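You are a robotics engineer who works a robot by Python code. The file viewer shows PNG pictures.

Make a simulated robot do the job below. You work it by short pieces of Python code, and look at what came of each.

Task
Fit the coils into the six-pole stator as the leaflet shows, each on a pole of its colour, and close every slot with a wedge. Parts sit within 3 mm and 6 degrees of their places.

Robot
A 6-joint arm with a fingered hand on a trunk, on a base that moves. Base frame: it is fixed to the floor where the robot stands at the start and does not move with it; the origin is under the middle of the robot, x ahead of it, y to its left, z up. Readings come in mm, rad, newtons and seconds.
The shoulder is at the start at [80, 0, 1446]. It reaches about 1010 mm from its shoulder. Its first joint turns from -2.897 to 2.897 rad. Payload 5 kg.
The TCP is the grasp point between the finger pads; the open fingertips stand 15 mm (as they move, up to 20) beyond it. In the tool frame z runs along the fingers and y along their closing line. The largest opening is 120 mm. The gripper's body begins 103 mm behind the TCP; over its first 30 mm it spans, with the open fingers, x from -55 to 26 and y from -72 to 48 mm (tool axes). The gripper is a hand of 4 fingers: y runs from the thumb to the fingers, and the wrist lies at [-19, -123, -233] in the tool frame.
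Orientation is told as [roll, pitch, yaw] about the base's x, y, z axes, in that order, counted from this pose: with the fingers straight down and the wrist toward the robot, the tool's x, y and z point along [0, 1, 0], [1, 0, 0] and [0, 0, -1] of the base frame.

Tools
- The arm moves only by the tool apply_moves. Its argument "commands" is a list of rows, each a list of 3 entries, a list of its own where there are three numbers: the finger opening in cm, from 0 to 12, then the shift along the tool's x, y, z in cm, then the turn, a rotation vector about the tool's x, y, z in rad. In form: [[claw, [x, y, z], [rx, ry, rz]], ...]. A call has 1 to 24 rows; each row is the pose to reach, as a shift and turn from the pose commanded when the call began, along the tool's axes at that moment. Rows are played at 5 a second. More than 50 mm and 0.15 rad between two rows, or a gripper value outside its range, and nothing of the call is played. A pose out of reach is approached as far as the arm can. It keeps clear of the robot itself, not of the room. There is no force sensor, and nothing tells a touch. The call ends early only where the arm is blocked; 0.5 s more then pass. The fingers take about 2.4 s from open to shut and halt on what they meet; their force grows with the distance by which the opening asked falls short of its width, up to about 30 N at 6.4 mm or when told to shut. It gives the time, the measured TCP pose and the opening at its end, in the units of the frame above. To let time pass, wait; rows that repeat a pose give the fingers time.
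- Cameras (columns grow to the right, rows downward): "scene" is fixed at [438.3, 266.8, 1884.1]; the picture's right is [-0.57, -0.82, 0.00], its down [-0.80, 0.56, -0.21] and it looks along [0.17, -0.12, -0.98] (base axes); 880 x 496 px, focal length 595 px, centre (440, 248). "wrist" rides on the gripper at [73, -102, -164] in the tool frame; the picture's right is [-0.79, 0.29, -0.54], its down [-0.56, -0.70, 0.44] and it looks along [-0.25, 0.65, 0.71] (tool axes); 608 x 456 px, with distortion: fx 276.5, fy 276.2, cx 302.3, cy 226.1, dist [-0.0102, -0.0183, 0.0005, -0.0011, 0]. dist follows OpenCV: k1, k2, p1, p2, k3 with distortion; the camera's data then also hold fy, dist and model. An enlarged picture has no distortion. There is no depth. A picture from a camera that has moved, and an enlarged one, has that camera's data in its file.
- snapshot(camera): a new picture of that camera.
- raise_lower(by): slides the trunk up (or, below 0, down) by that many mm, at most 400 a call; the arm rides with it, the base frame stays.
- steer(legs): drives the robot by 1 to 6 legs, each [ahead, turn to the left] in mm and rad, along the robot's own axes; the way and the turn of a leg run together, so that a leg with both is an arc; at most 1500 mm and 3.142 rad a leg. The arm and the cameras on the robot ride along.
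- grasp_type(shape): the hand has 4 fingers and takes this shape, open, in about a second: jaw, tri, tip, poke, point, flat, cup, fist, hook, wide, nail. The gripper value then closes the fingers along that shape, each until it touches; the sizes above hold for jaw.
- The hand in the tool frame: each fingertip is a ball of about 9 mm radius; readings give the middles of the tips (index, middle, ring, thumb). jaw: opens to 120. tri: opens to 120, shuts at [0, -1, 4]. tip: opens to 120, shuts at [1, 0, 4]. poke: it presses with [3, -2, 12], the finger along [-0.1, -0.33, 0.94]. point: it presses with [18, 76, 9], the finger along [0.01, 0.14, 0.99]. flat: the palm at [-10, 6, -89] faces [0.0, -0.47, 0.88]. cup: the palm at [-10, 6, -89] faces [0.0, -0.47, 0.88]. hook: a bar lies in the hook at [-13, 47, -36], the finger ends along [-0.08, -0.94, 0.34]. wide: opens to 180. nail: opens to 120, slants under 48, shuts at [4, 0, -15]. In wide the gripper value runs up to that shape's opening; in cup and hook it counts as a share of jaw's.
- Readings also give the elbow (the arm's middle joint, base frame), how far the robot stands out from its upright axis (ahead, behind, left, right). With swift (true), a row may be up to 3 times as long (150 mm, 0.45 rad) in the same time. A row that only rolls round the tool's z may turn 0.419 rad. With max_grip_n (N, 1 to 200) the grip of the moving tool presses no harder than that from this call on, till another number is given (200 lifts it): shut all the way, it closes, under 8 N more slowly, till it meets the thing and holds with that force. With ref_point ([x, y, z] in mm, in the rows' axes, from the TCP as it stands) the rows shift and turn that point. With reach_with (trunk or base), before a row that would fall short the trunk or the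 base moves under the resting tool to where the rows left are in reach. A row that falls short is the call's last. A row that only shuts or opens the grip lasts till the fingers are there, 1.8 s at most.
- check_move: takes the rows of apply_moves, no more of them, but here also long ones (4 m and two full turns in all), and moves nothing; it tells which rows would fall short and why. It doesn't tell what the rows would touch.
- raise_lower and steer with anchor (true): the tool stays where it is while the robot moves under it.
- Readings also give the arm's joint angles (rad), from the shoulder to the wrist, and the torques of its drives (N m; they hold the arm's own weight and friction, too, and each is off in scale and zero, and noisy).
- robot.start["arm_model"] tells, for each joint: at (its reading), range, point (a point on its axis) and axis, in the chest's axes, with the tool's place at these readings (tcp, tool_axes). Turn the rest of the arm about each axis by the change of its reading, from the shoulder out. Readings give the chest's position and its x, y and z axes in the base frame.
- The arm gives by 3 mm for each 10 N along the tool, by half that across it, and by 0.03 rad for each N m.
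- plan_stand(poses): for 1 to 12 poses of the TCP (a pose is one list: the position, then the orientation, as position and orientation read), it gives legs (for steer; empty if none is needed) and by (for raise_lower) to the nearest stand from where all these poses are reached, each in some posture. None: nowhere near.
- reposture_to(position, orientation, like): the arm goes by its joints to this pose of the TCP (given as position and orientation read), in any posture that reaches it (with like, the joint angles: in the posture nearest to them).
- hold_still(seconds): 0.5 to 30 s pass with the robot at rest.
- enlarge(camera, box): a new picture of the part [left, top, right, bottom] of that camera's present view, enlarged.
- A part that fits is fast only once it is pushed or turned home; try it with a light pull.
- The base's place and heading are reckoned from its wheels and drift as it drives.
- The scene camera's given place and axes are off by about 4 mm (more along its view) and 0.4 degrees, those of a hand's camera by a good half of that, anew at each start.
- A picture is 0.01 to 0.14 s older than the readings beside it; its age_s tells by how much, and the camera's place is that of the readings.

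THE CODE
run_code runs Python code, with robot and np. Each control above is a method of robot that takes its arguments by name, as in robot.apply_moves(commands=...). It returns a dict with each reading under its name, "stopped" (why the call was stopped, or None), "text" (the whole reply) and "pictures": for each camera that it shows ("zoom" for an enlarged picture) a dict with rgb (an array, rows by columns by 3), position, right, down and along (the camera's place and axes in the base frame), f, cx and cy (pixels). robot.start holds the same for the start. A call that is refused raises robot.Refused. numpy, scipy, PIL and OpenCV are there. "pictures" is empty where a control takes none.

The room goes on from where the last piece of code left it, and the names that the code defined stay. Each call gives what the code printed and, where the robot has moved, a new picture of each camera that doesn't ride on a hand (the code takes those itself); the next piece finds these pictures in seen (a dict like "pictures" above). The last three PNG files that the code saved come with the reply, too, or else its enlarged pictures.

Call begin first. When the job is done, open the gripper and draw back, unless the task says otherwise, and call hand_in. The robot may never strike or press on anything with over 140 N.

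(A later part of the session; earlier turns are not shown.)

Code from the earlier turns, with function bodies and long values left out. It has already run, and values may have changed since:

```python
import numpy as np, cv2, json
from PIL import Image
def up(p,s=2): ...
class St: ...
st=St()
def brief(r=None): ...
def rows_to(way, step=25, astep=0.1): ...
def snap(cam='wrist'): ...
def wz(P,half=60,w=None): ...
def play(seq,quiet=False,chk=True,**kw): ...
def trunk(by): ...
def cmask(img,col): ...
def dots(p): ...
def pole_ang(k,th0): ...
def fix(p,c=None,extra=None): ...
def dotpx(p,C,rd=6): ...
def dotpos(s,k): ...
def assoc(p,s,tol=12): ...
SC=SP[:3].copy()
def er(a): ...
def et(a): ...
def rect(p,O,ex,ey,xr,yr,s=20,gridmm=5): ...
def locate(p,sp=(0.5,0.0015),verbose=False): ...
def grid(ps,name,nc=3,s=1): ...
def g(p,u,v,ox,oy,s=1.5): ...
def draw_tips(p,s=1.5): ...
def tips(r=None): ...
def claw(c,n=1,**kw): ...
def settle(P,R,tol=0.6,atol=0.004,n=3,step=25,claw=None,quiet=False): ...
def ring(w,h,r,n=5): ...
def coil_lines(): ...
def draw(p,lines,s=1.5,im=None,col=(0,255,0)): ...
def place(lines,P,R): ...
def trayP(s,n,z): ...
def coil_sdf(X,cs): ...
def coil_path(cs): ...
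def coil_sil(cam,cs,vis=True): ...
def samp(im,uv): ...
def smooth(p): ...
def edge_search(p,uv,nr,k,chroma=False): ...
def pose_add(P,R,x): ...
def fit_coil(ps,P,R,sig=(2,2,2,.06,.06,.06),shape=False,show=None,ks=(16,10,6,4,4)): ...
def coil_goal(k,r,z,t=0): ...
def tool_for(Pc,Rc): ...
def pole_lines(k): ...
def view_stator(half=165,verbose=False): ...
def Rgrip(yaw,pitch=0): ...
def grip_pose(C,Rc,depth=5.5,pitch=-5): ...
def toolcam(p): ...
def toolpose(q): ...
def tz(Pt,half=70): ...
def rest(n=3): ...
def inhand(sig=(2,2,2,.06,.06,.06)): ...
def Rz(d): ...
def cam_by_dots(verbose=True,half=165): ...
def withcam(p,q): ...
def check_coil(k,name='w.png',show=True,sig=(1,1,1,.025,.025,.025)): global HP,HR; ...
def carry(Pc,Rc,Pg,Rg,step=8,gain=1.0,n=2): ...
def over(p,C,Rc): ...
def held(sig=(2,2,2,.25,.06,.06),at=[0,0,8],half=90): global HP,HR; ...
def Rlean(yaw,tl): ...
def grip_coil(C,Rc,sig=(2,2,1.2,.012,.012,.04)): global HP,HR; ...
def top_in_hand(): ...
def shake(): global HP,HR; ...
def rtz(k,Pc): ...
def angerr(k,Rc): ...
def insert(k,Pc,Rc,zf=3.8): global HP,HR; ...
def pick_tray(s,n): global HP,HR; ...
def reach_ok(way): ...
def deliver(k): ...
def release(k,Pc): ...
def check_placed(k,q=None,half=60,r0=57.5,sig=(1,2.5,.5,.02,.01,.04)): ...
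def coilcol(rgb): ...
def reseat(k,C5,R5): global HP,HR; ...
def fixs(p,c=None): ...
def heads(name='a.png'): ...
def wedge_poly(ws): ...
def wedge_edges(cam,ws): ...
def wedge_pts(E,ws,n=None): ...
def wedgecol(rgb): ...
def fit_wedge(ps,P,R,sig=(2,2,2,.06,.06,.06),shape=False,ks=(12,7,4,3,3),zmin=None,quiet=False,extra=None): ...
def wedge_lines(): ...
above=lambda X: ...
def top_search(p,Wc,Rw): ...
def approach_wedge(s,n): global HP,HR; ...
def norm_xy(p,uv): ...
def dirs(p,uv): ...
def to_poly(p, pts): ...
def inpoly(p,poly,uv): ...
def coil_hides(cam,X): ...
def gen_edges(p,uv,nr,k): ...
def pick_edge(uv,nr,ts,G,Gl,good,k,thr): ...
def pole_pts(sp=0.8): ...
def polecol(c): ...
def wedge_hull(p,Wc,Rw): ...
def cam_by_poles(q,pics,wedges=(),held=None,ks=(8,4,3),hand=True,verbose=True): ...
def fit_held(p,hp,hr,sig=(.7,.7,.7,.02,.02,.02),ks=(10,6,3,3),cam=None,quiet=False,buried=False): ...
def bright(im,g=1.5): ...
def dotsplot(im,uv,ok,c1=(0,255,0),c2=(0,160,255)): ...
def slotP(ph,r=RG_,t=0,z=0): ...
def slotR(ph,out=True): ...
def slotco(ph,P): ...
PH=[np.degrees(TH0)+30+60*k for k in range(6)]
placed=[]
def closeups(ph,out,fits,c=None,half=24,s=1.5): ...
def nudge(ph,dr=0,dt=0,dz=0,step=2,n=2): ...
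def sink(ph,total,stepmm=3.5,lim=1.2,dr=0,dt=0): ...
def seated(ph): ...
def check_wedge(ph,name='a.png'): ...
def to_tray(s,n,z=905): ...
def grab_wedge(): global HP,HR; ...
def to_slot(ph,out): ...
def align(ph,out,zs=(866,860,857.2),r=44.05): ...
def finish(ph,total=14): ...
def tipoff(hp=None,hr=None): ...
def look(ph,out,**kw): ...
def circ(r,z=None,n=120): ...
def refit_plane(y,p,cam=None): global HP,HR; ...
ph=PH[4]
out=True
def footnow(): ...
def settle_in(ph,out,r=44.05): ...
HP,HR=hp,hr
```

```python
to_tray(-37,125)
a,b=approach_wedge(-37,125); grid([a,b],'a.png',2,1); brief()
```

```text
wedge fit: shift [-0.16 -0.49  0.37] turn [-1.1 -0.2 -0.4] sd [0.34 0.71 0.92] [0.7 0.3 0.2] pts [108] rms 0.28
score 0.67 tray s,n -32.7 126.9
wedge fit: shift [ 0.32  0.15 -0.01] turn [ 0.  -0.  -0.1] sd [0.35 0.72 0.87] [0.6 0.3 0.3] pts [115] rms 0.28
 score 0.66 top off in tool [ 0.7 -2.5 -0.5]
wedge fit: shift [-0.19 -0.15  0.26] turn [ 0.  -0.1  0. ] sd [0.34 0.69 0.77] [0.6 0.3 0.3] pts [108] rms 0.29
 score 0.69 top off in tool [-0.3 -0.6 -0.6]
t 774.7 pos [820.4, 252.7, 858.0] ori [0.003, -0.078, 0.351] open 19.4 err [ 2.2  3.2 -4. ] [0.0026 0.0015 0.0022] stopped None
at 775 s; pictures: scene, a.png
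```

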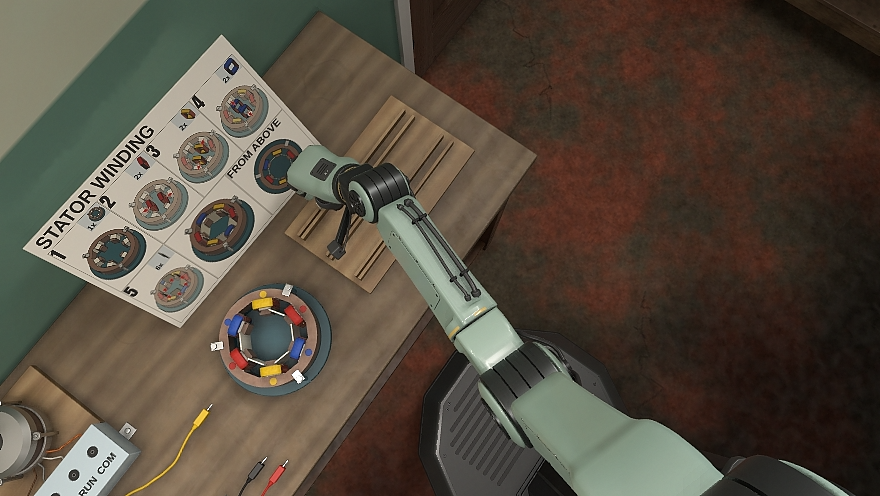

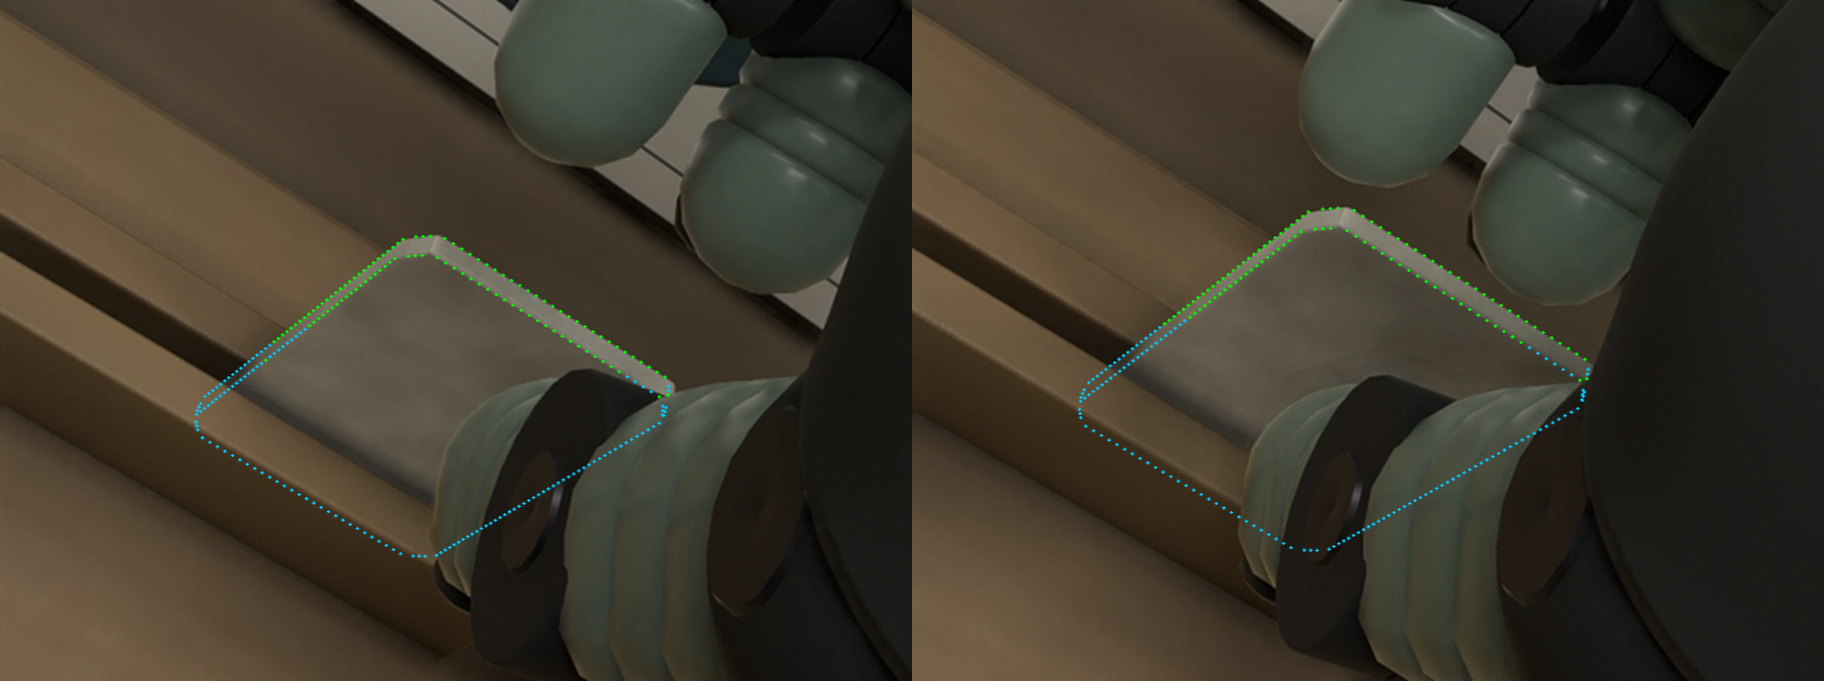

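```python
grab_wedge(); TL=[np.array(st.r['fingertips'])]; print(tipoff(), 'plane y %.2f'%(((HP-[0.3,0,4.1])@HR[:,1])/HR[1,1]))
pT6=tz([0,0,16],56)
```

```text
open 0.0 gap -0.2 [[11.2, 8.1, 4.1], [-11.4, 7.5, 4.1], [-0.6, -10.0, 4.3]] t 777.1
open 0.0 gap -0.2 [[11.2, 8.1, 4.1], [-11.4, 7.5, 4.1], [-0.6, -10.0, 4.3]] t 777.8
held: shift [-0.36  1.25  0.19] turn [-2.3  0.6 -0.5] sd [0.22 0.47 0.71] [0.2 0.1 0.1] pts 153 rms 0.43
held: shift [0.02 0.05 0.  ] turn [ 0.1 -0.  -0.1] sd [0.23 0.5  0.69] [0.2 0.1 0.1] pts 152 rms 0.33
HP [-0.19 -2.48 21.5 ] foot [-0.1  -6.07 48.01] top [-0.29  1.12 -5.01] rot [-7.7  0.1 -1.1]
(np.float64(1.2686009401525853), np.float64(10.374389170904996), array([7.91181005, 7.76256453])) plane y -0.10
at 782 s; pictures: scene, a.png
```

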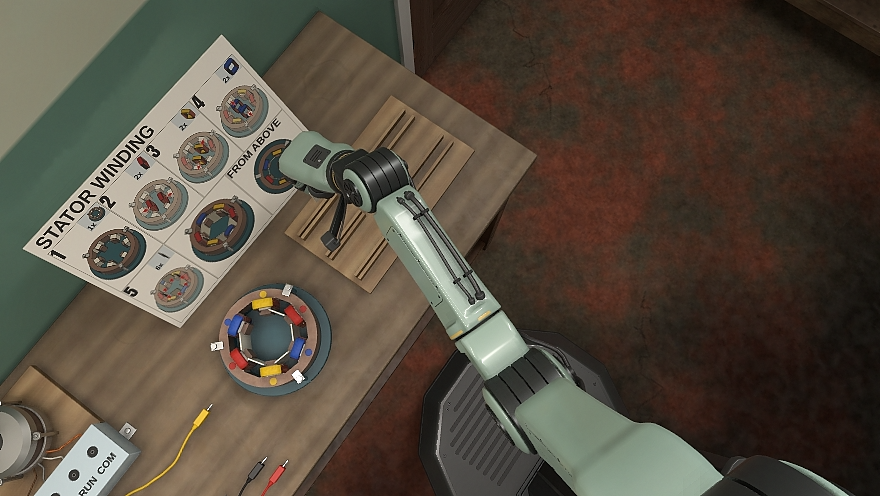

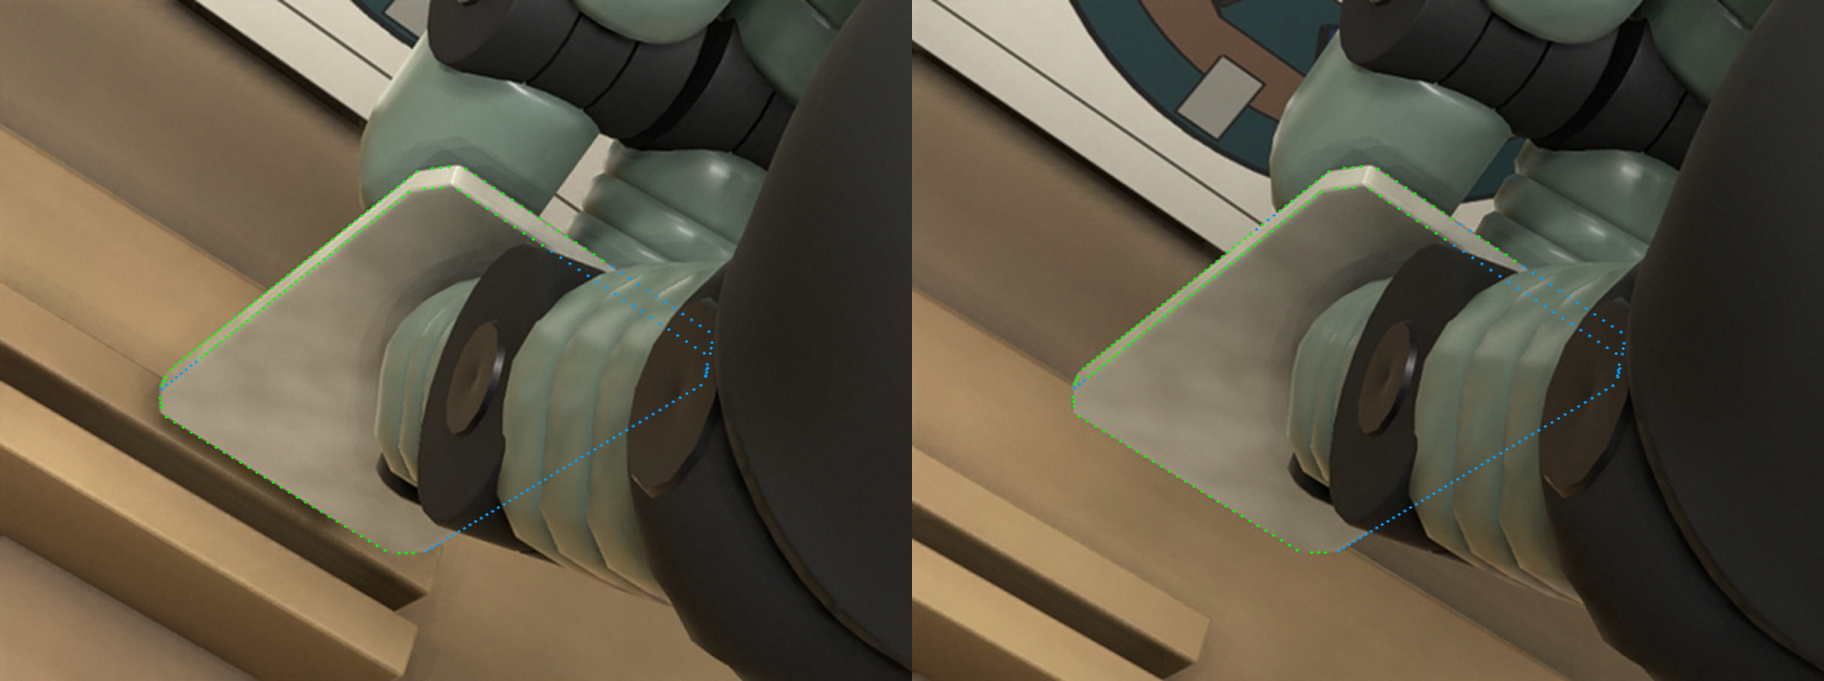

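```python
refit_plane(0.3,pT6)
ph=PH[5]; out=True
to_slot(ph,out)
Wc,Rw=look(ph,out,save=False); HP,HR=st.hfit; refit_plane(0.3,st.pc,st.c)
Wc,Rw=align(ph,out,zs=(868,861,857.2),r=43.95)
```

```text
held: shift [-0.07 -0.04  0.07] turn [-0.1  0.1  0. ] sd [0.03 0.05 0.07] [0.  0.1 0.1] pts 154 rms 0.34
  HP [-0.36 -2.19 22.03] foot [-0.23 -5.85 48.54] rot [-7.9  0.2 -1.1]
vis-cmd [ 0.67  0.91 -1.63] | foot [ 44.62   1.07 876.36] rot [-0.03  0.26  0.42] pts [56, 119] tq [-0.41, 13.14, -0.23, 10.1, -0.63, 1.24, 0.26]
   in hand: foot moved [-0.15 -0.02  0.17] top [-0.1  -0.21  0.17] turn [0.2 0.1 0.1] -> foot [ 44.6    1.23 876.54]
held: shift [-0.04 -0.02  0.03] turn [-0.1  0.   0. ] sd [0.03 0.05 0.07] [0.  0.1 0.2] pts 144 rms 0.40
  HP [-0.3  -2.15 22.08] foot [-0.13 -5.74 48.59] rot [-7.7  0.3 -1. ]
vis-cmd [ 0.68  0.9  -1.66] | foot [ 44.74   1.17 876.3 ] rot [0.12 0.36 0.52] pts [57, 118] tq [-0.41, 13.14, -0.23, 10.1, -0.63, 1.24, 0.26]
   in hand: foot moved [-0.06 -0.11  0.18] top [-0.07 -0.16  0.18] turn [ 0.1 -0.  -0. ] -> foot [ 44.63   1.22 876.48]
vis-cmd [ 0.63 -0.08 -1.65] | foot [ 43.66  -0.96 868.02] rot [-0.19 -0.01 -0.01] pts [62, 115] tq [-0.65, 13.54, -0.36, 10.19, -0.65, 1.23, 0.27]
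   in hand: foot moved [-0.07 -0.09  0.18] top [-0.07 -0.15  0.18] turn [ 0.1 -0.   0. ] -> foot [ 43.57  -0.9  868.19]
vis-cmd [ 0.44  0.59 -1.34] | foot [ 43.64   0.68 861.3 ] rot [-0.2  -0.   -0.01] pts [57, 112] tq [-0.59, 13.21, -0.22, 9.97, -0.67, 1.19, 0.28]
   in hand: foot moved [-0.08 -0.08  0.16] top [-0.06 -0.13  0.16] turn [0.1 0.  0.1] -> foot [ 43.56   0.76 861.45]
vis-cmd [-0.05  0.57 -1.4 ] | foot [ 43.85   0.01 857.15] rot [ 0.47 -0.01 -0.02] pts [51, 101] tq [-0.7, 13.58, -0.15, 9.7, -0.73, 1.29, 0.32]
   in hand: foot moved [-0.07 -0.07  0.16] top [-0.06 -0.12  0.16] turn [0.1 0.  0.1] -> foot [ 43.78   0.08 857.31]
at 791 s; pictures: scene, a.png
```

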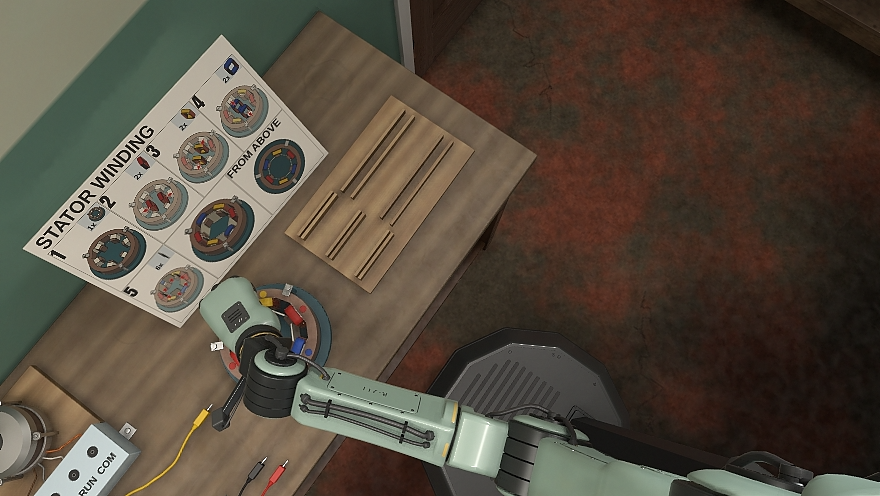

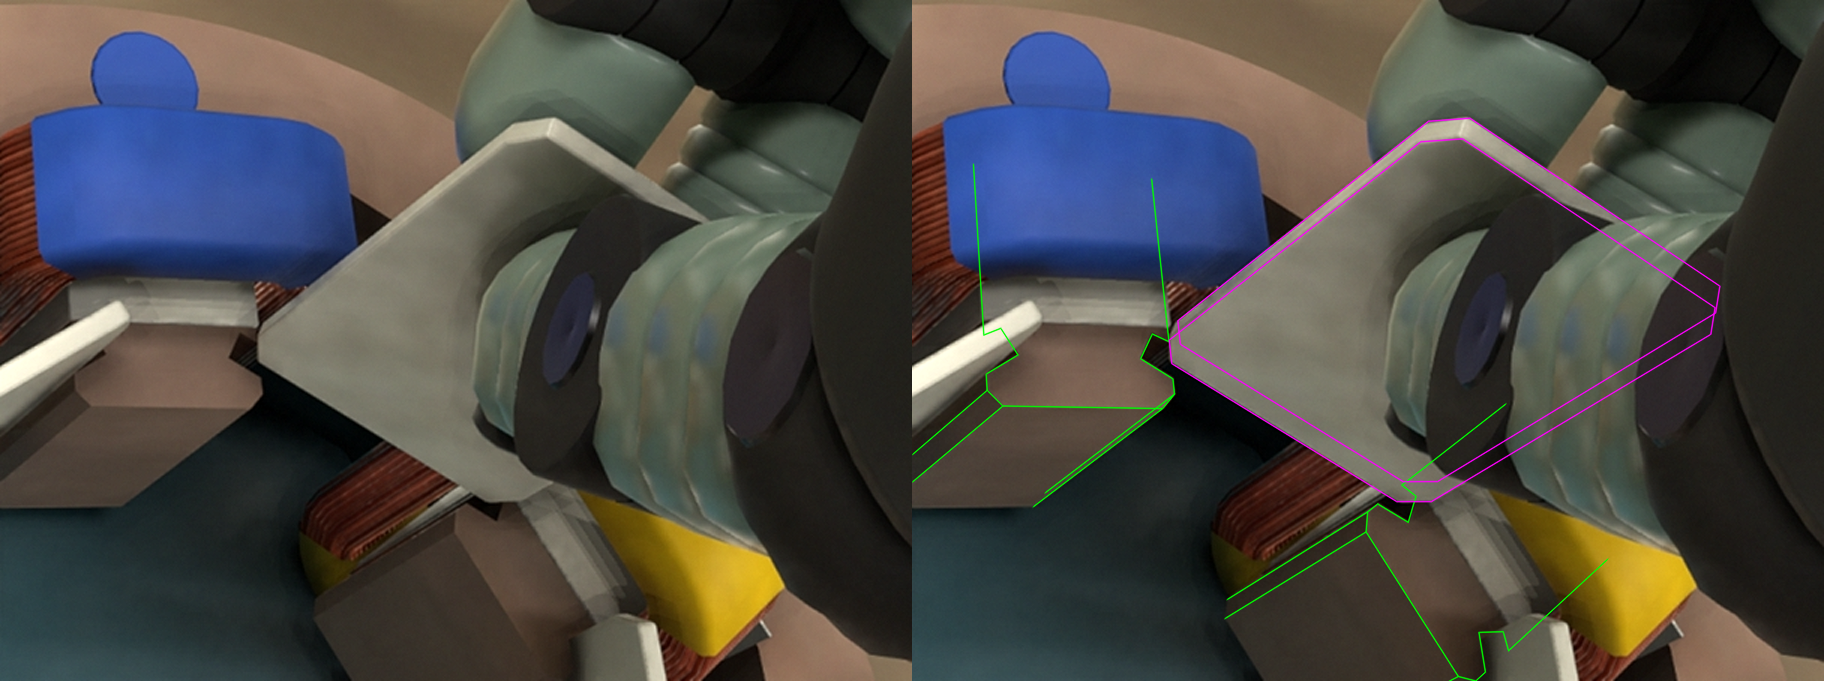

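```python
nudge(ph,.15,0,-1.4,step=1); look(ph,out); f=footnow()
if 43.7<f[0]<44.3: nudge(ph,0,0,-(f[2]-853.3),step=1.1); look(ph,out)
```

```text
vis-cmd [-0.05  0.79 -1.93] | foot [ 44.01   0.25 855.23] rot [0.46 0.02 0.02] pts [42, 96] tq [-0.49, 12.99, -0.23, 9.93, -0.67, 1.19, 0.26]
   in hand: foot moved [-0.1  -0.1   0.19] top [-0.07 -0.16  0.19] turn [0.1 0.  0.1] -> foot [ 43.91   0.35 855.42]
vis-cmd [ 0.94  0.29 -1.75] | foot [ 45.02  -0.34 853.29] rot [ 0.54 -0.    0.01] pts [44, 92] tq [-0.49, 13.24, -0.11, 9.87, -0.7, 1.23, 0.28]
   in hand: foot moved [-0.01 -0.39 -0.06] top [ 0.    0.18 -0.06] turn [-0.6  0.   0.3] -> foot [ 44.63  -0.33 853.22]
at 794 s; pictures: scene, a.png
```

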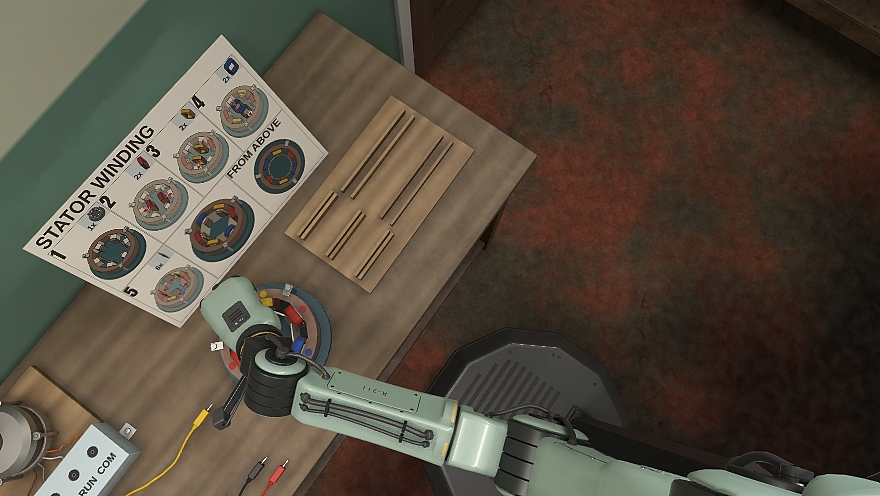

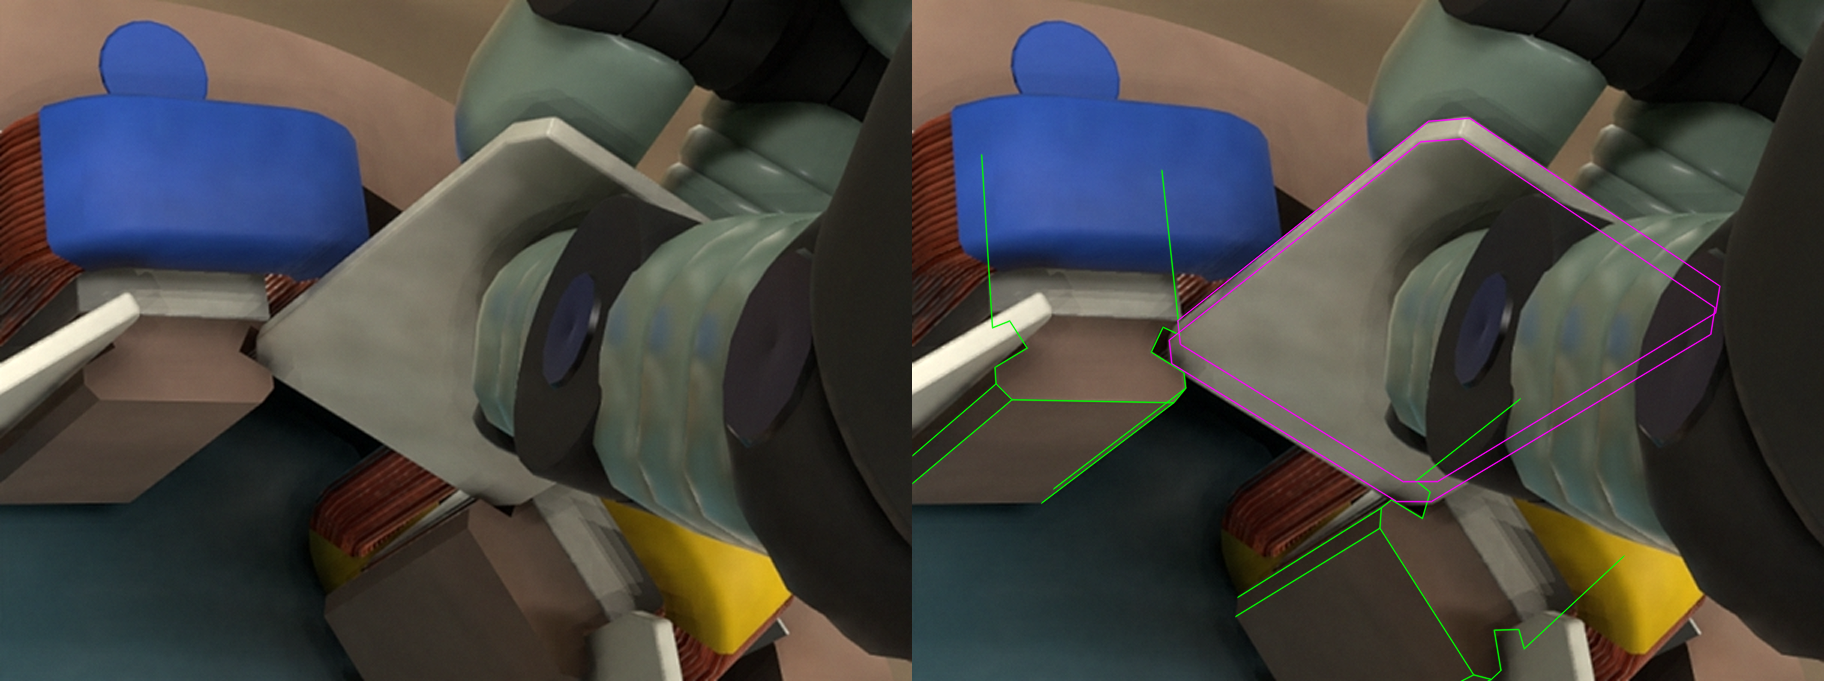

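```python
nudge(ph,-.9,0.2,0)
ok=sink(ph,6,stepmm=1.5); look(ph,out)
```

```text
down 1.5 dq [ 0.04  0.06 -0.04  0.1  -0.01 -0.01  0.01]
 down 3.0 dq [-0.07  0.15  0.07  0.1  -0.02 -0.02  0.01]
 down 4.5 dq [ 0.09  0.34 -0.03  0.24 -0.01  0.    0.01]
 down 6.0 dq [-0.05  0.1  -0.06  0.11 -0.01 -0.01  0.  ]
vis-cmd [ 0.95  0.63 -2.47] | foot [ 44.18   0.17 846.57] rot [ 0.55 -0.03 -0.02] pts [24, 80] tq [-0.59, 13.16, -0.3, 10.09, -0.67, 1.19, 0.28]
   in hand: foot moved [-0.05  0.12 -0.  ] top [-0.02 -0.01 -0.01] turn [0.1 0.  0.1] -> foot [ 44.3    0.21 846.57]
at 798 s; pictures: scene, a.png
```

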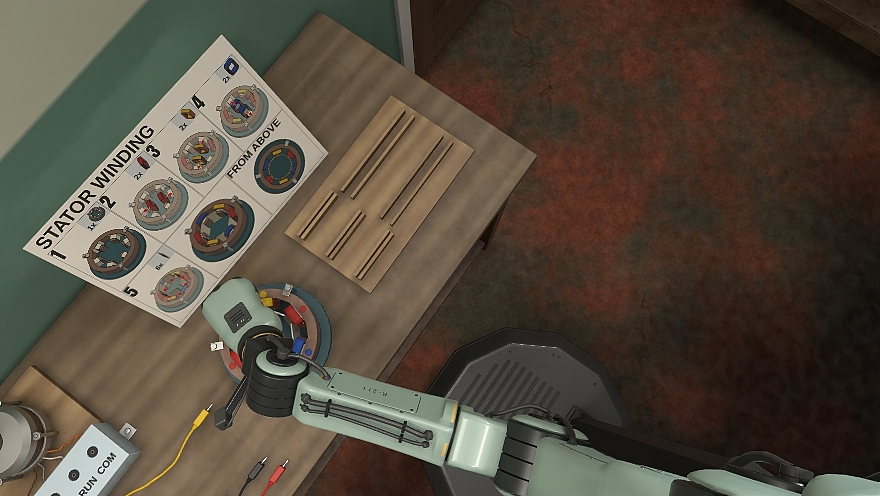

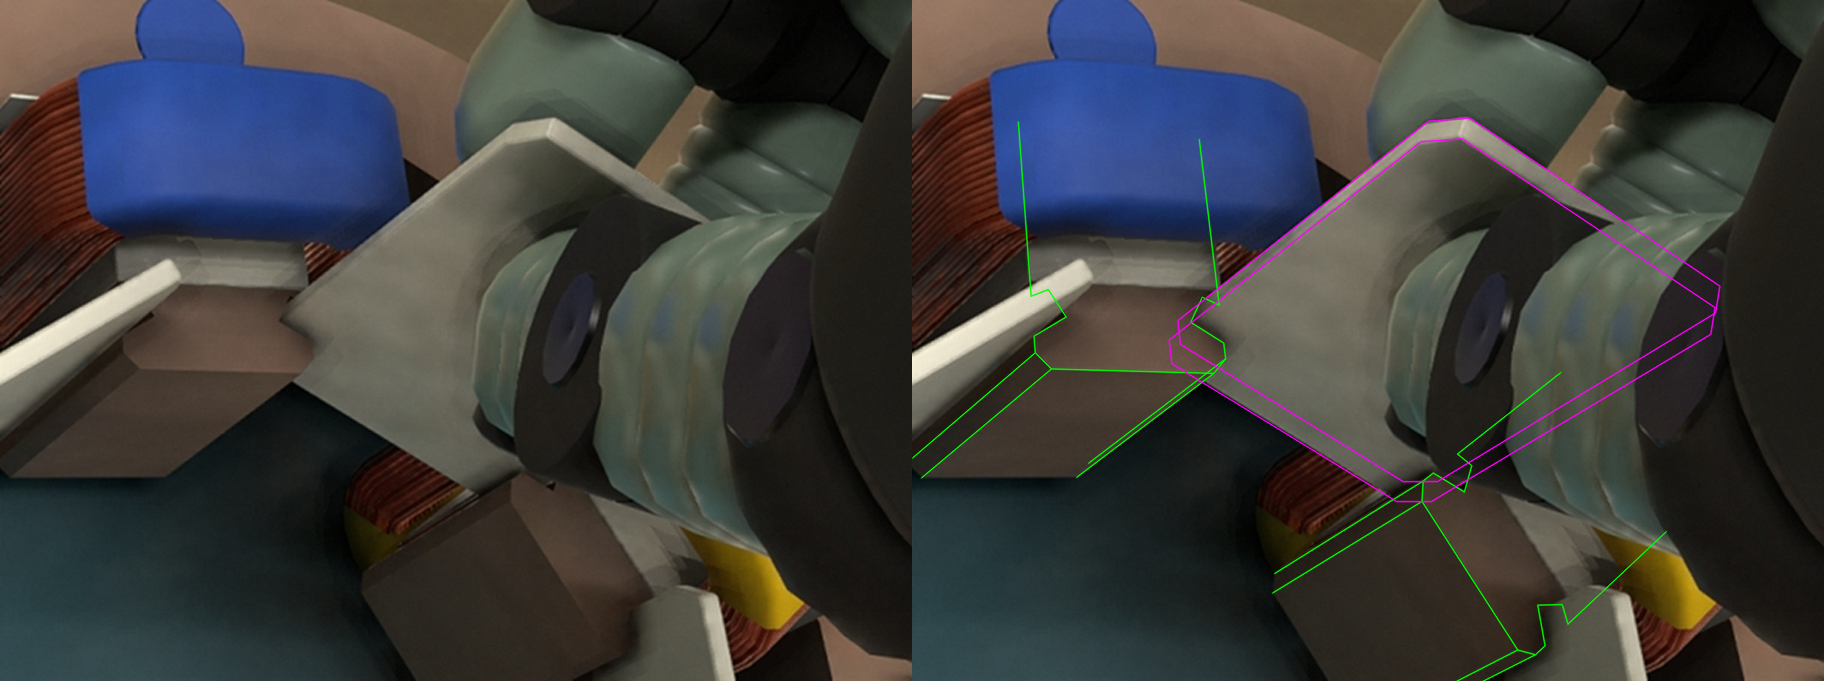

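```python
print(finish(ph,8))
```

```text
down 3.5 dq [ 0.18 -0.07  0.06 -0.14  0.   -0.05 -0.02]
 down 7.0 dq [-0.04 -0.04  0.13 -0.01  0.   -0.01 -0.02]
 down 8.0 dq [ 0.07  0.19  0.05 -0.02  0.02  0.02 -0.01]
open 0.0 gap 1.3 [[10.9, 7.9, 5.5], [-11.7, 8.3, 5.6], [-0.1, -11.2, 3.4]] t 801.9
open 3.7 gap 7.5 [[12.5, 11.7, 5.3], [-11.8, 12.1, 4.7], [0.0, -13.6, 4.2]] t 803.6
open 8.6 gap 12.8 [[11.8, 15.1, 5.5], [-12.3, 15.5, 5.2], [-0.4, -15.5, 4.5]] t 804.8
True
at 807 s; pictures: scene, a.png
```

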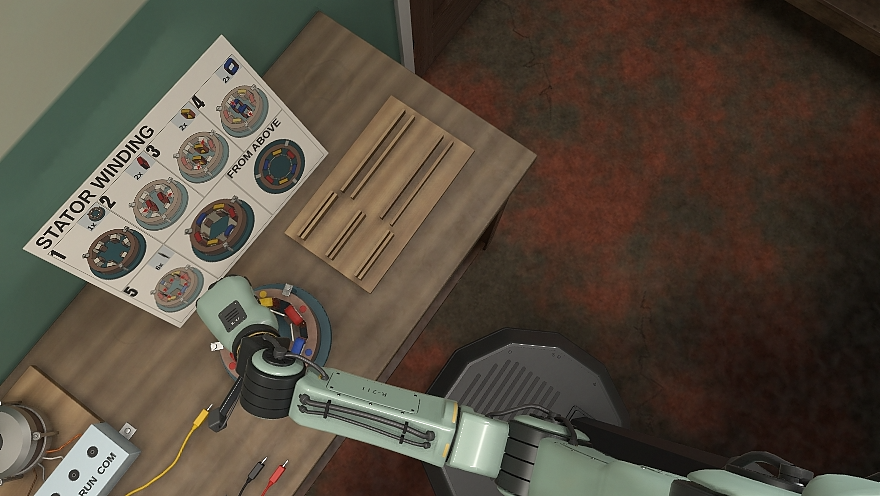

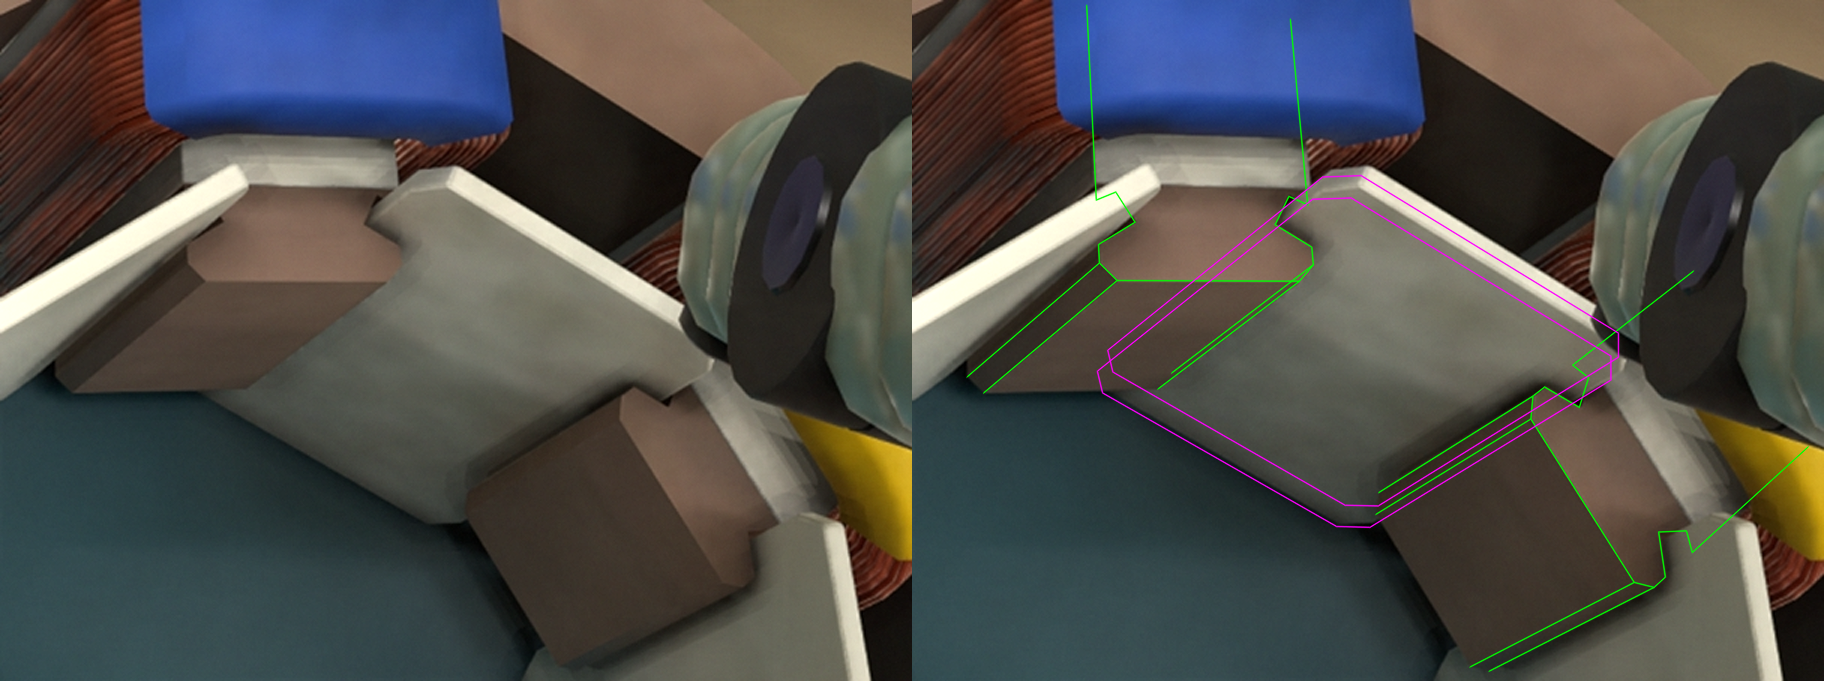

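```python
way=[(st.P+[0,0,25],None,None),(np.array([712,440,945.]),Rgrip(15,-4.5),3.0)]
assert reach_ok(way); play(rows_to(way,20,.08),quiet=True); rest(3)
q=cam_by_dots(); m=wz(SC+[0,0,-10],95); c=cam_by_poles(q,[m],wedges=placed); m=withcam(m,c)
im=bright(up(m,1.5)); i2=im.copy()
for W_,R_ in placed: draw(m,place(wedge_lines(),W_,R_),1.5,i2,(255,0,255))
grid([im,i2],'a.png',2,1)
w=snap(); Image.fromarray(up(w,2)).save('b.png')
```

```text
dots [1, 2] e [-0.0901  0.074  -0.7018 -0.0006 -0.0001  0.0004] res [0.07 0.06]
poles: e [-0.13  -0.085 -0.577  0.001  0.001  0.   ] pts [88] dots 2 rms 0.33
at 809 s; pictures: scene, a.png, b.png
```

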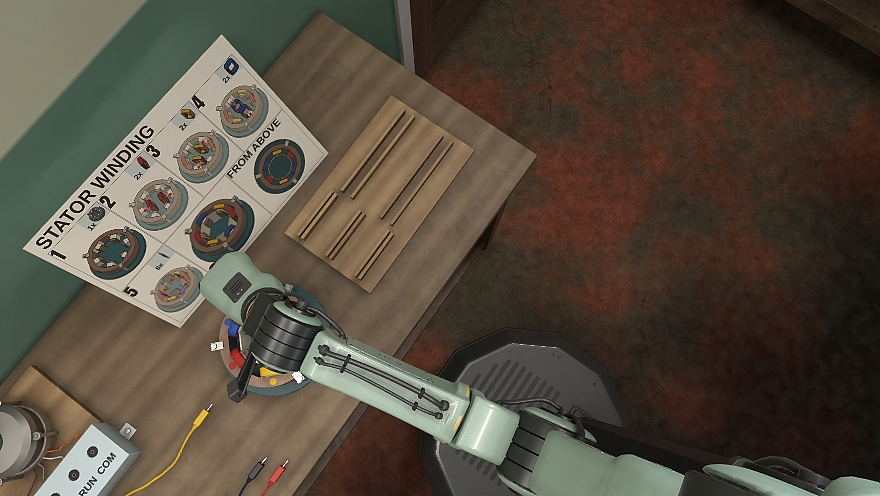

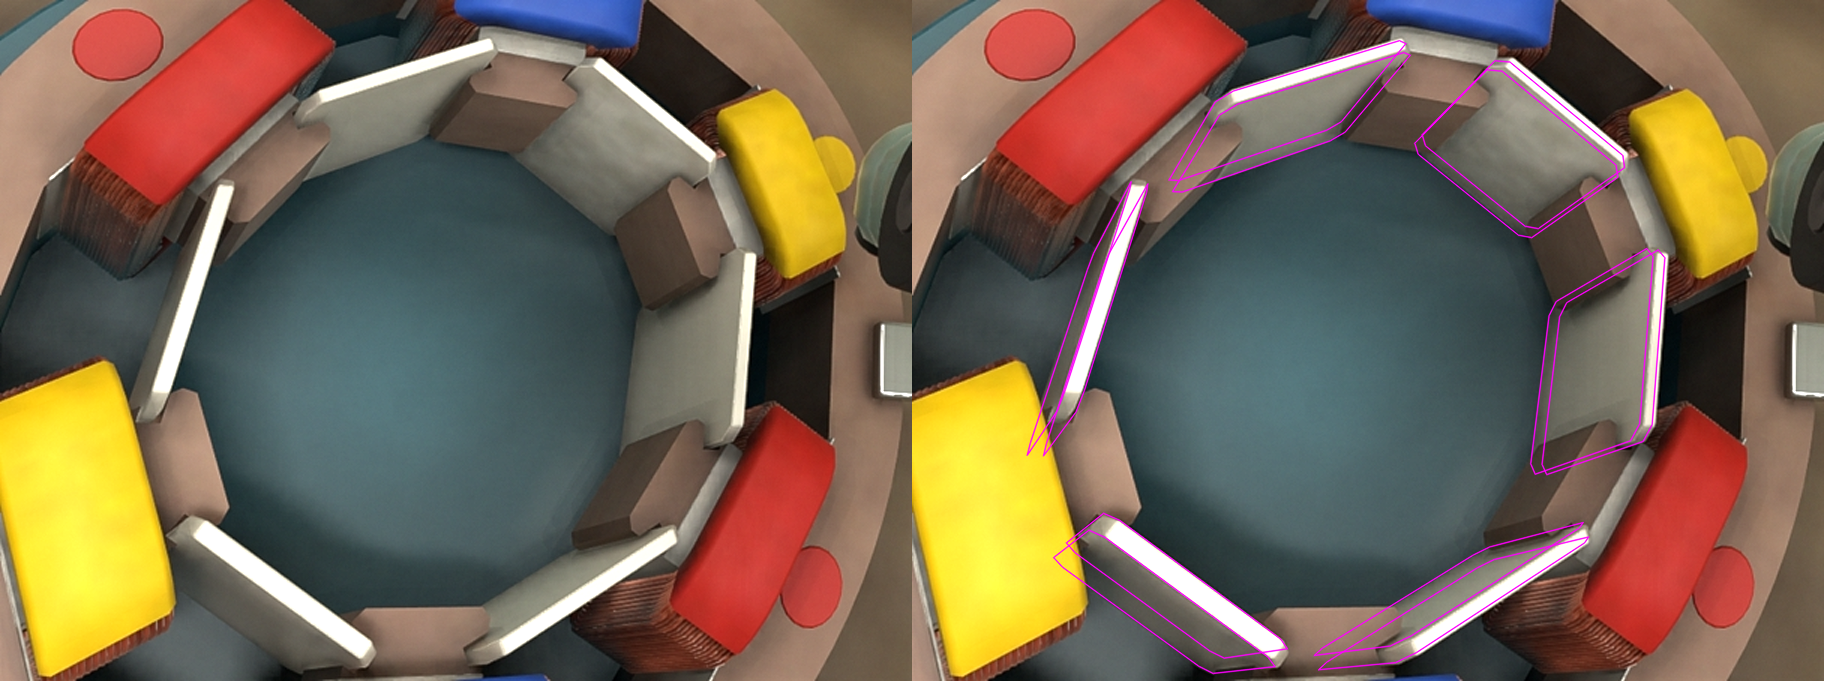

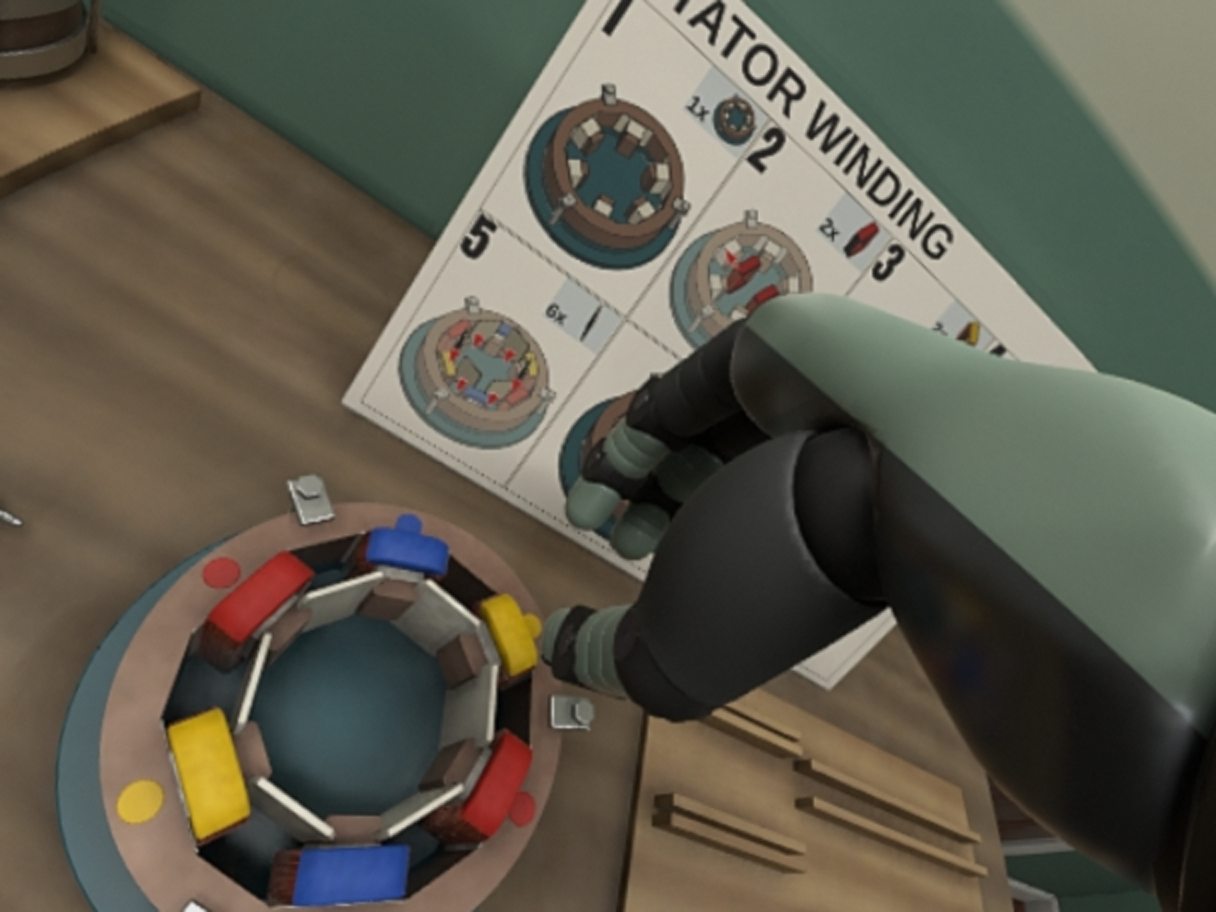

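```python
way=[(np.array([720,350,940.]),Rgrip(30,-4.5),None),(np.array([720,250,935.]),Rgrip(45,-4.5),None)]
assert reach_ok(way); play(rows_to(way,25,.08),quiet=True); rest(3)
w=snap(); Image.fromarray(up(w,2)).save('c.png')
r_=heads(); 
z1=robot.enlarge(camera='scene',box=[170,120,340,280])['pictures']['zoom']; z2=robot.enlarge(camera='scene',box=[200,275,350,405])['pictures']['zoom']
Image.fromarray(up(z1,1.6)).save('a.png'); Image.fromarray(up(z2,1.6)).save('b.png')
```

```text
at 812 s; pictures: scene, c.png, a.png, b.png
```

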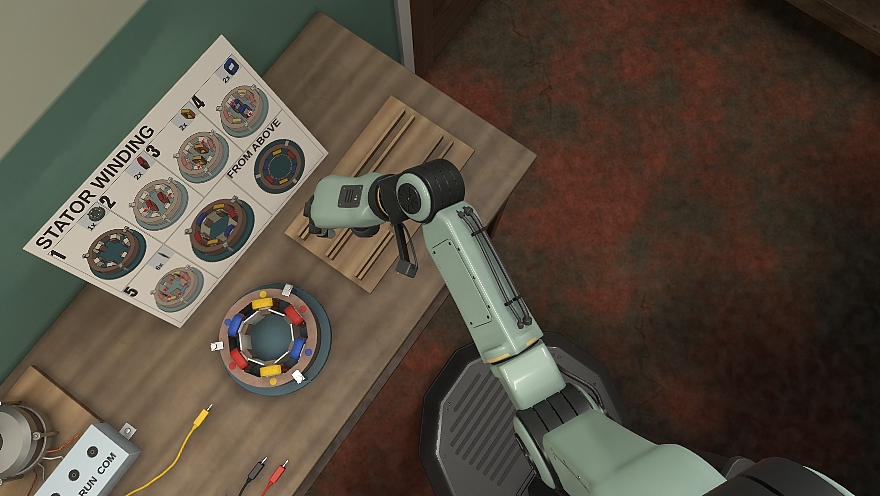

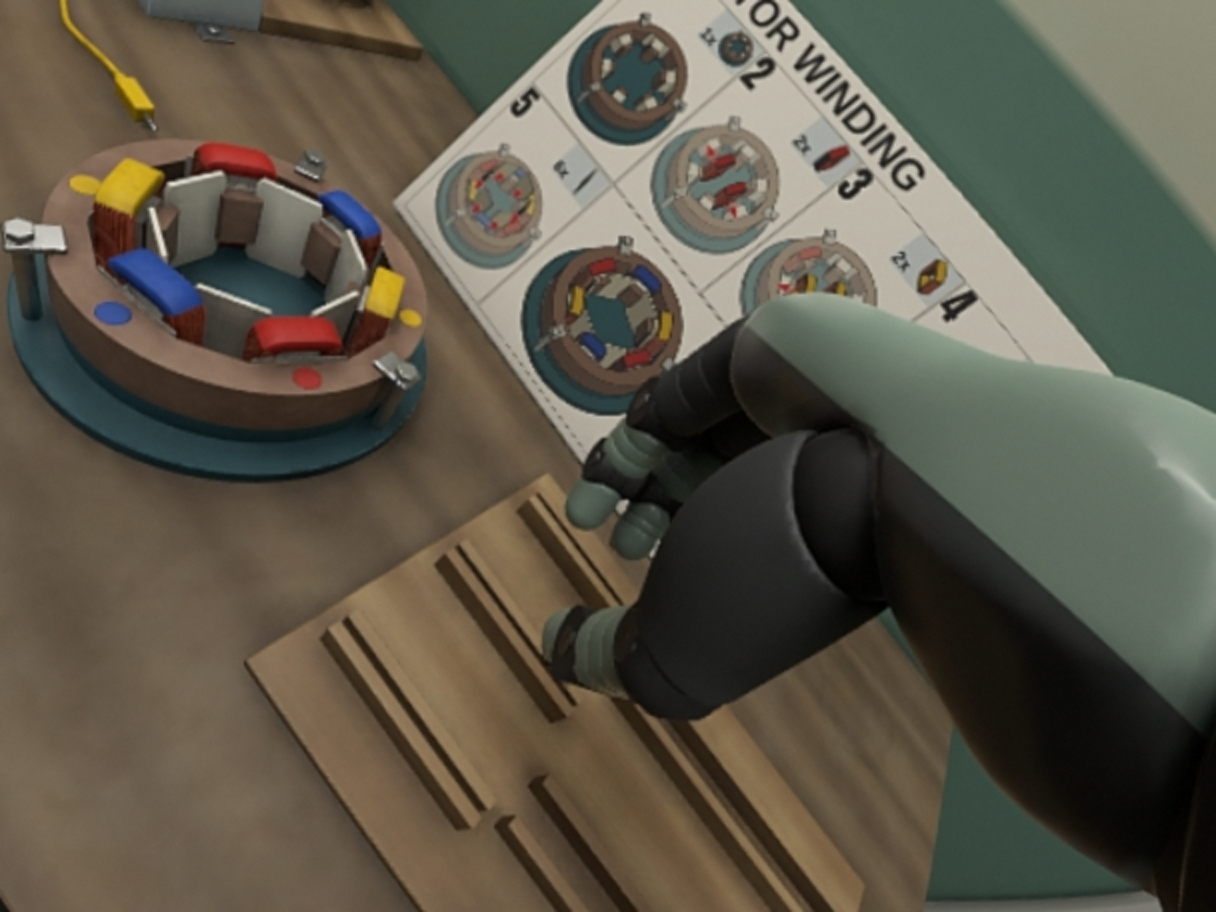

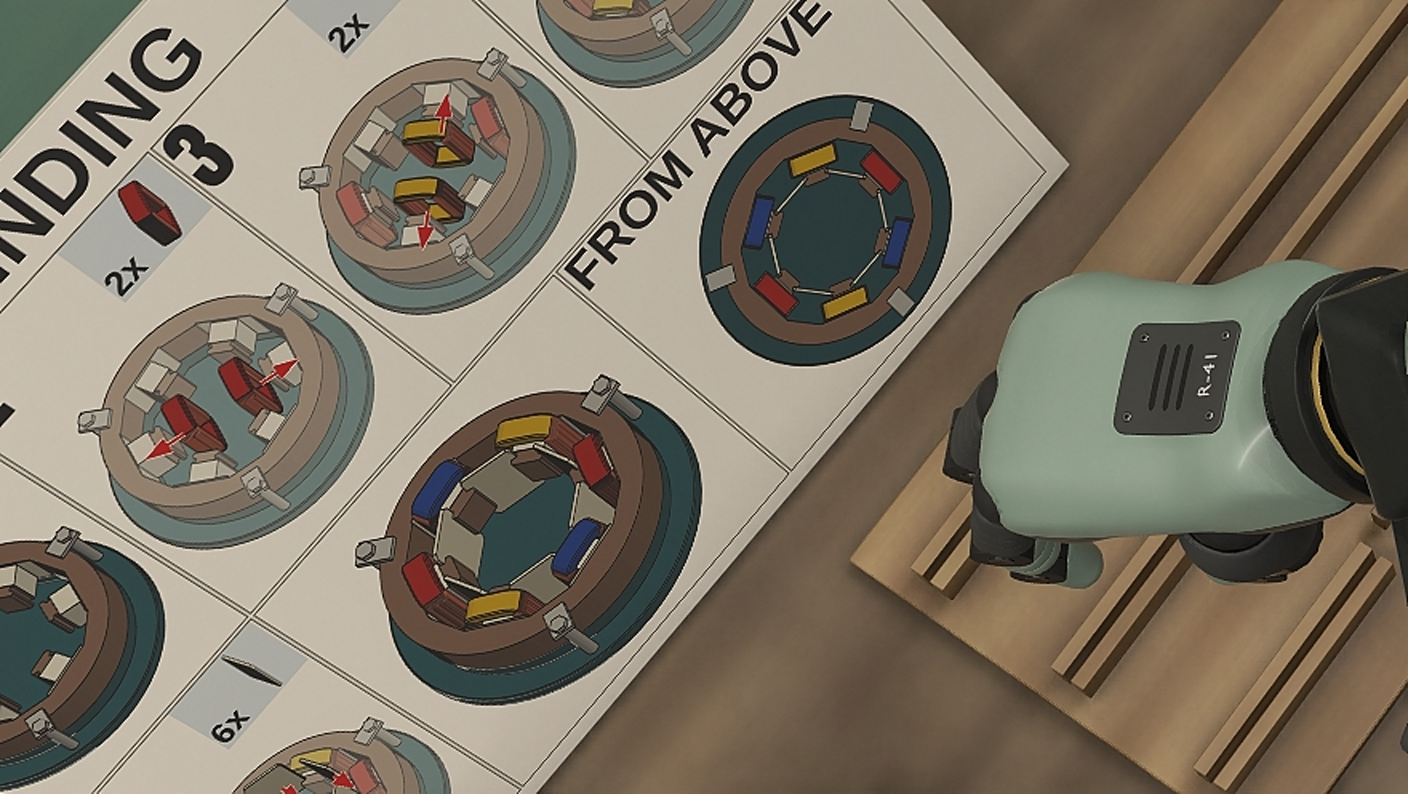

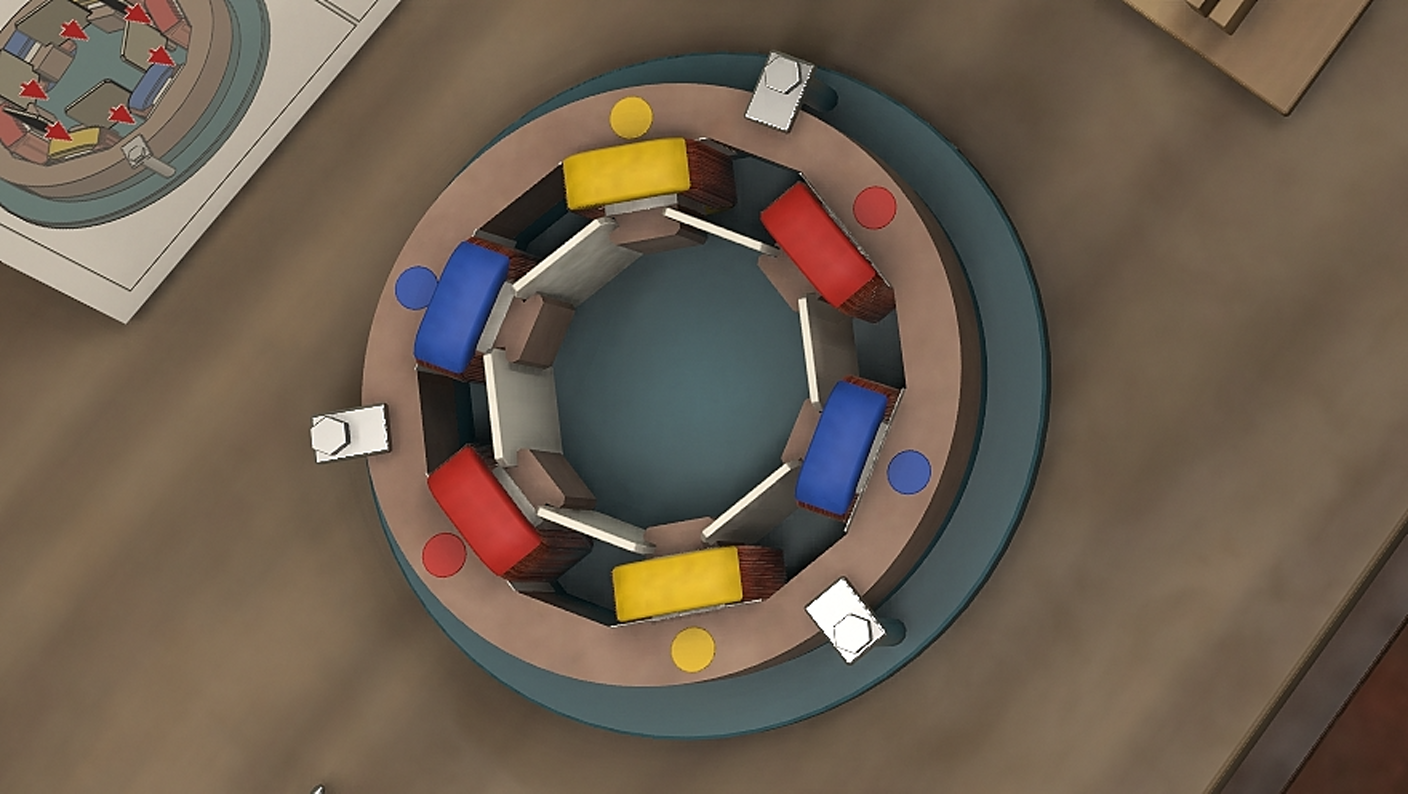

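```python
claw(8.0,8); robot.hold_still(seconds=2)
r_=heads(); print(r_)
```

```text
open 81.8 gap 80.9 [[11.7, 48.8, 4.7], [-11.0, 48.9, 5.2], [-0.3, -50.1, 4.2]] t 814.4
None
at 816 s; pictures: scene, a.png
```

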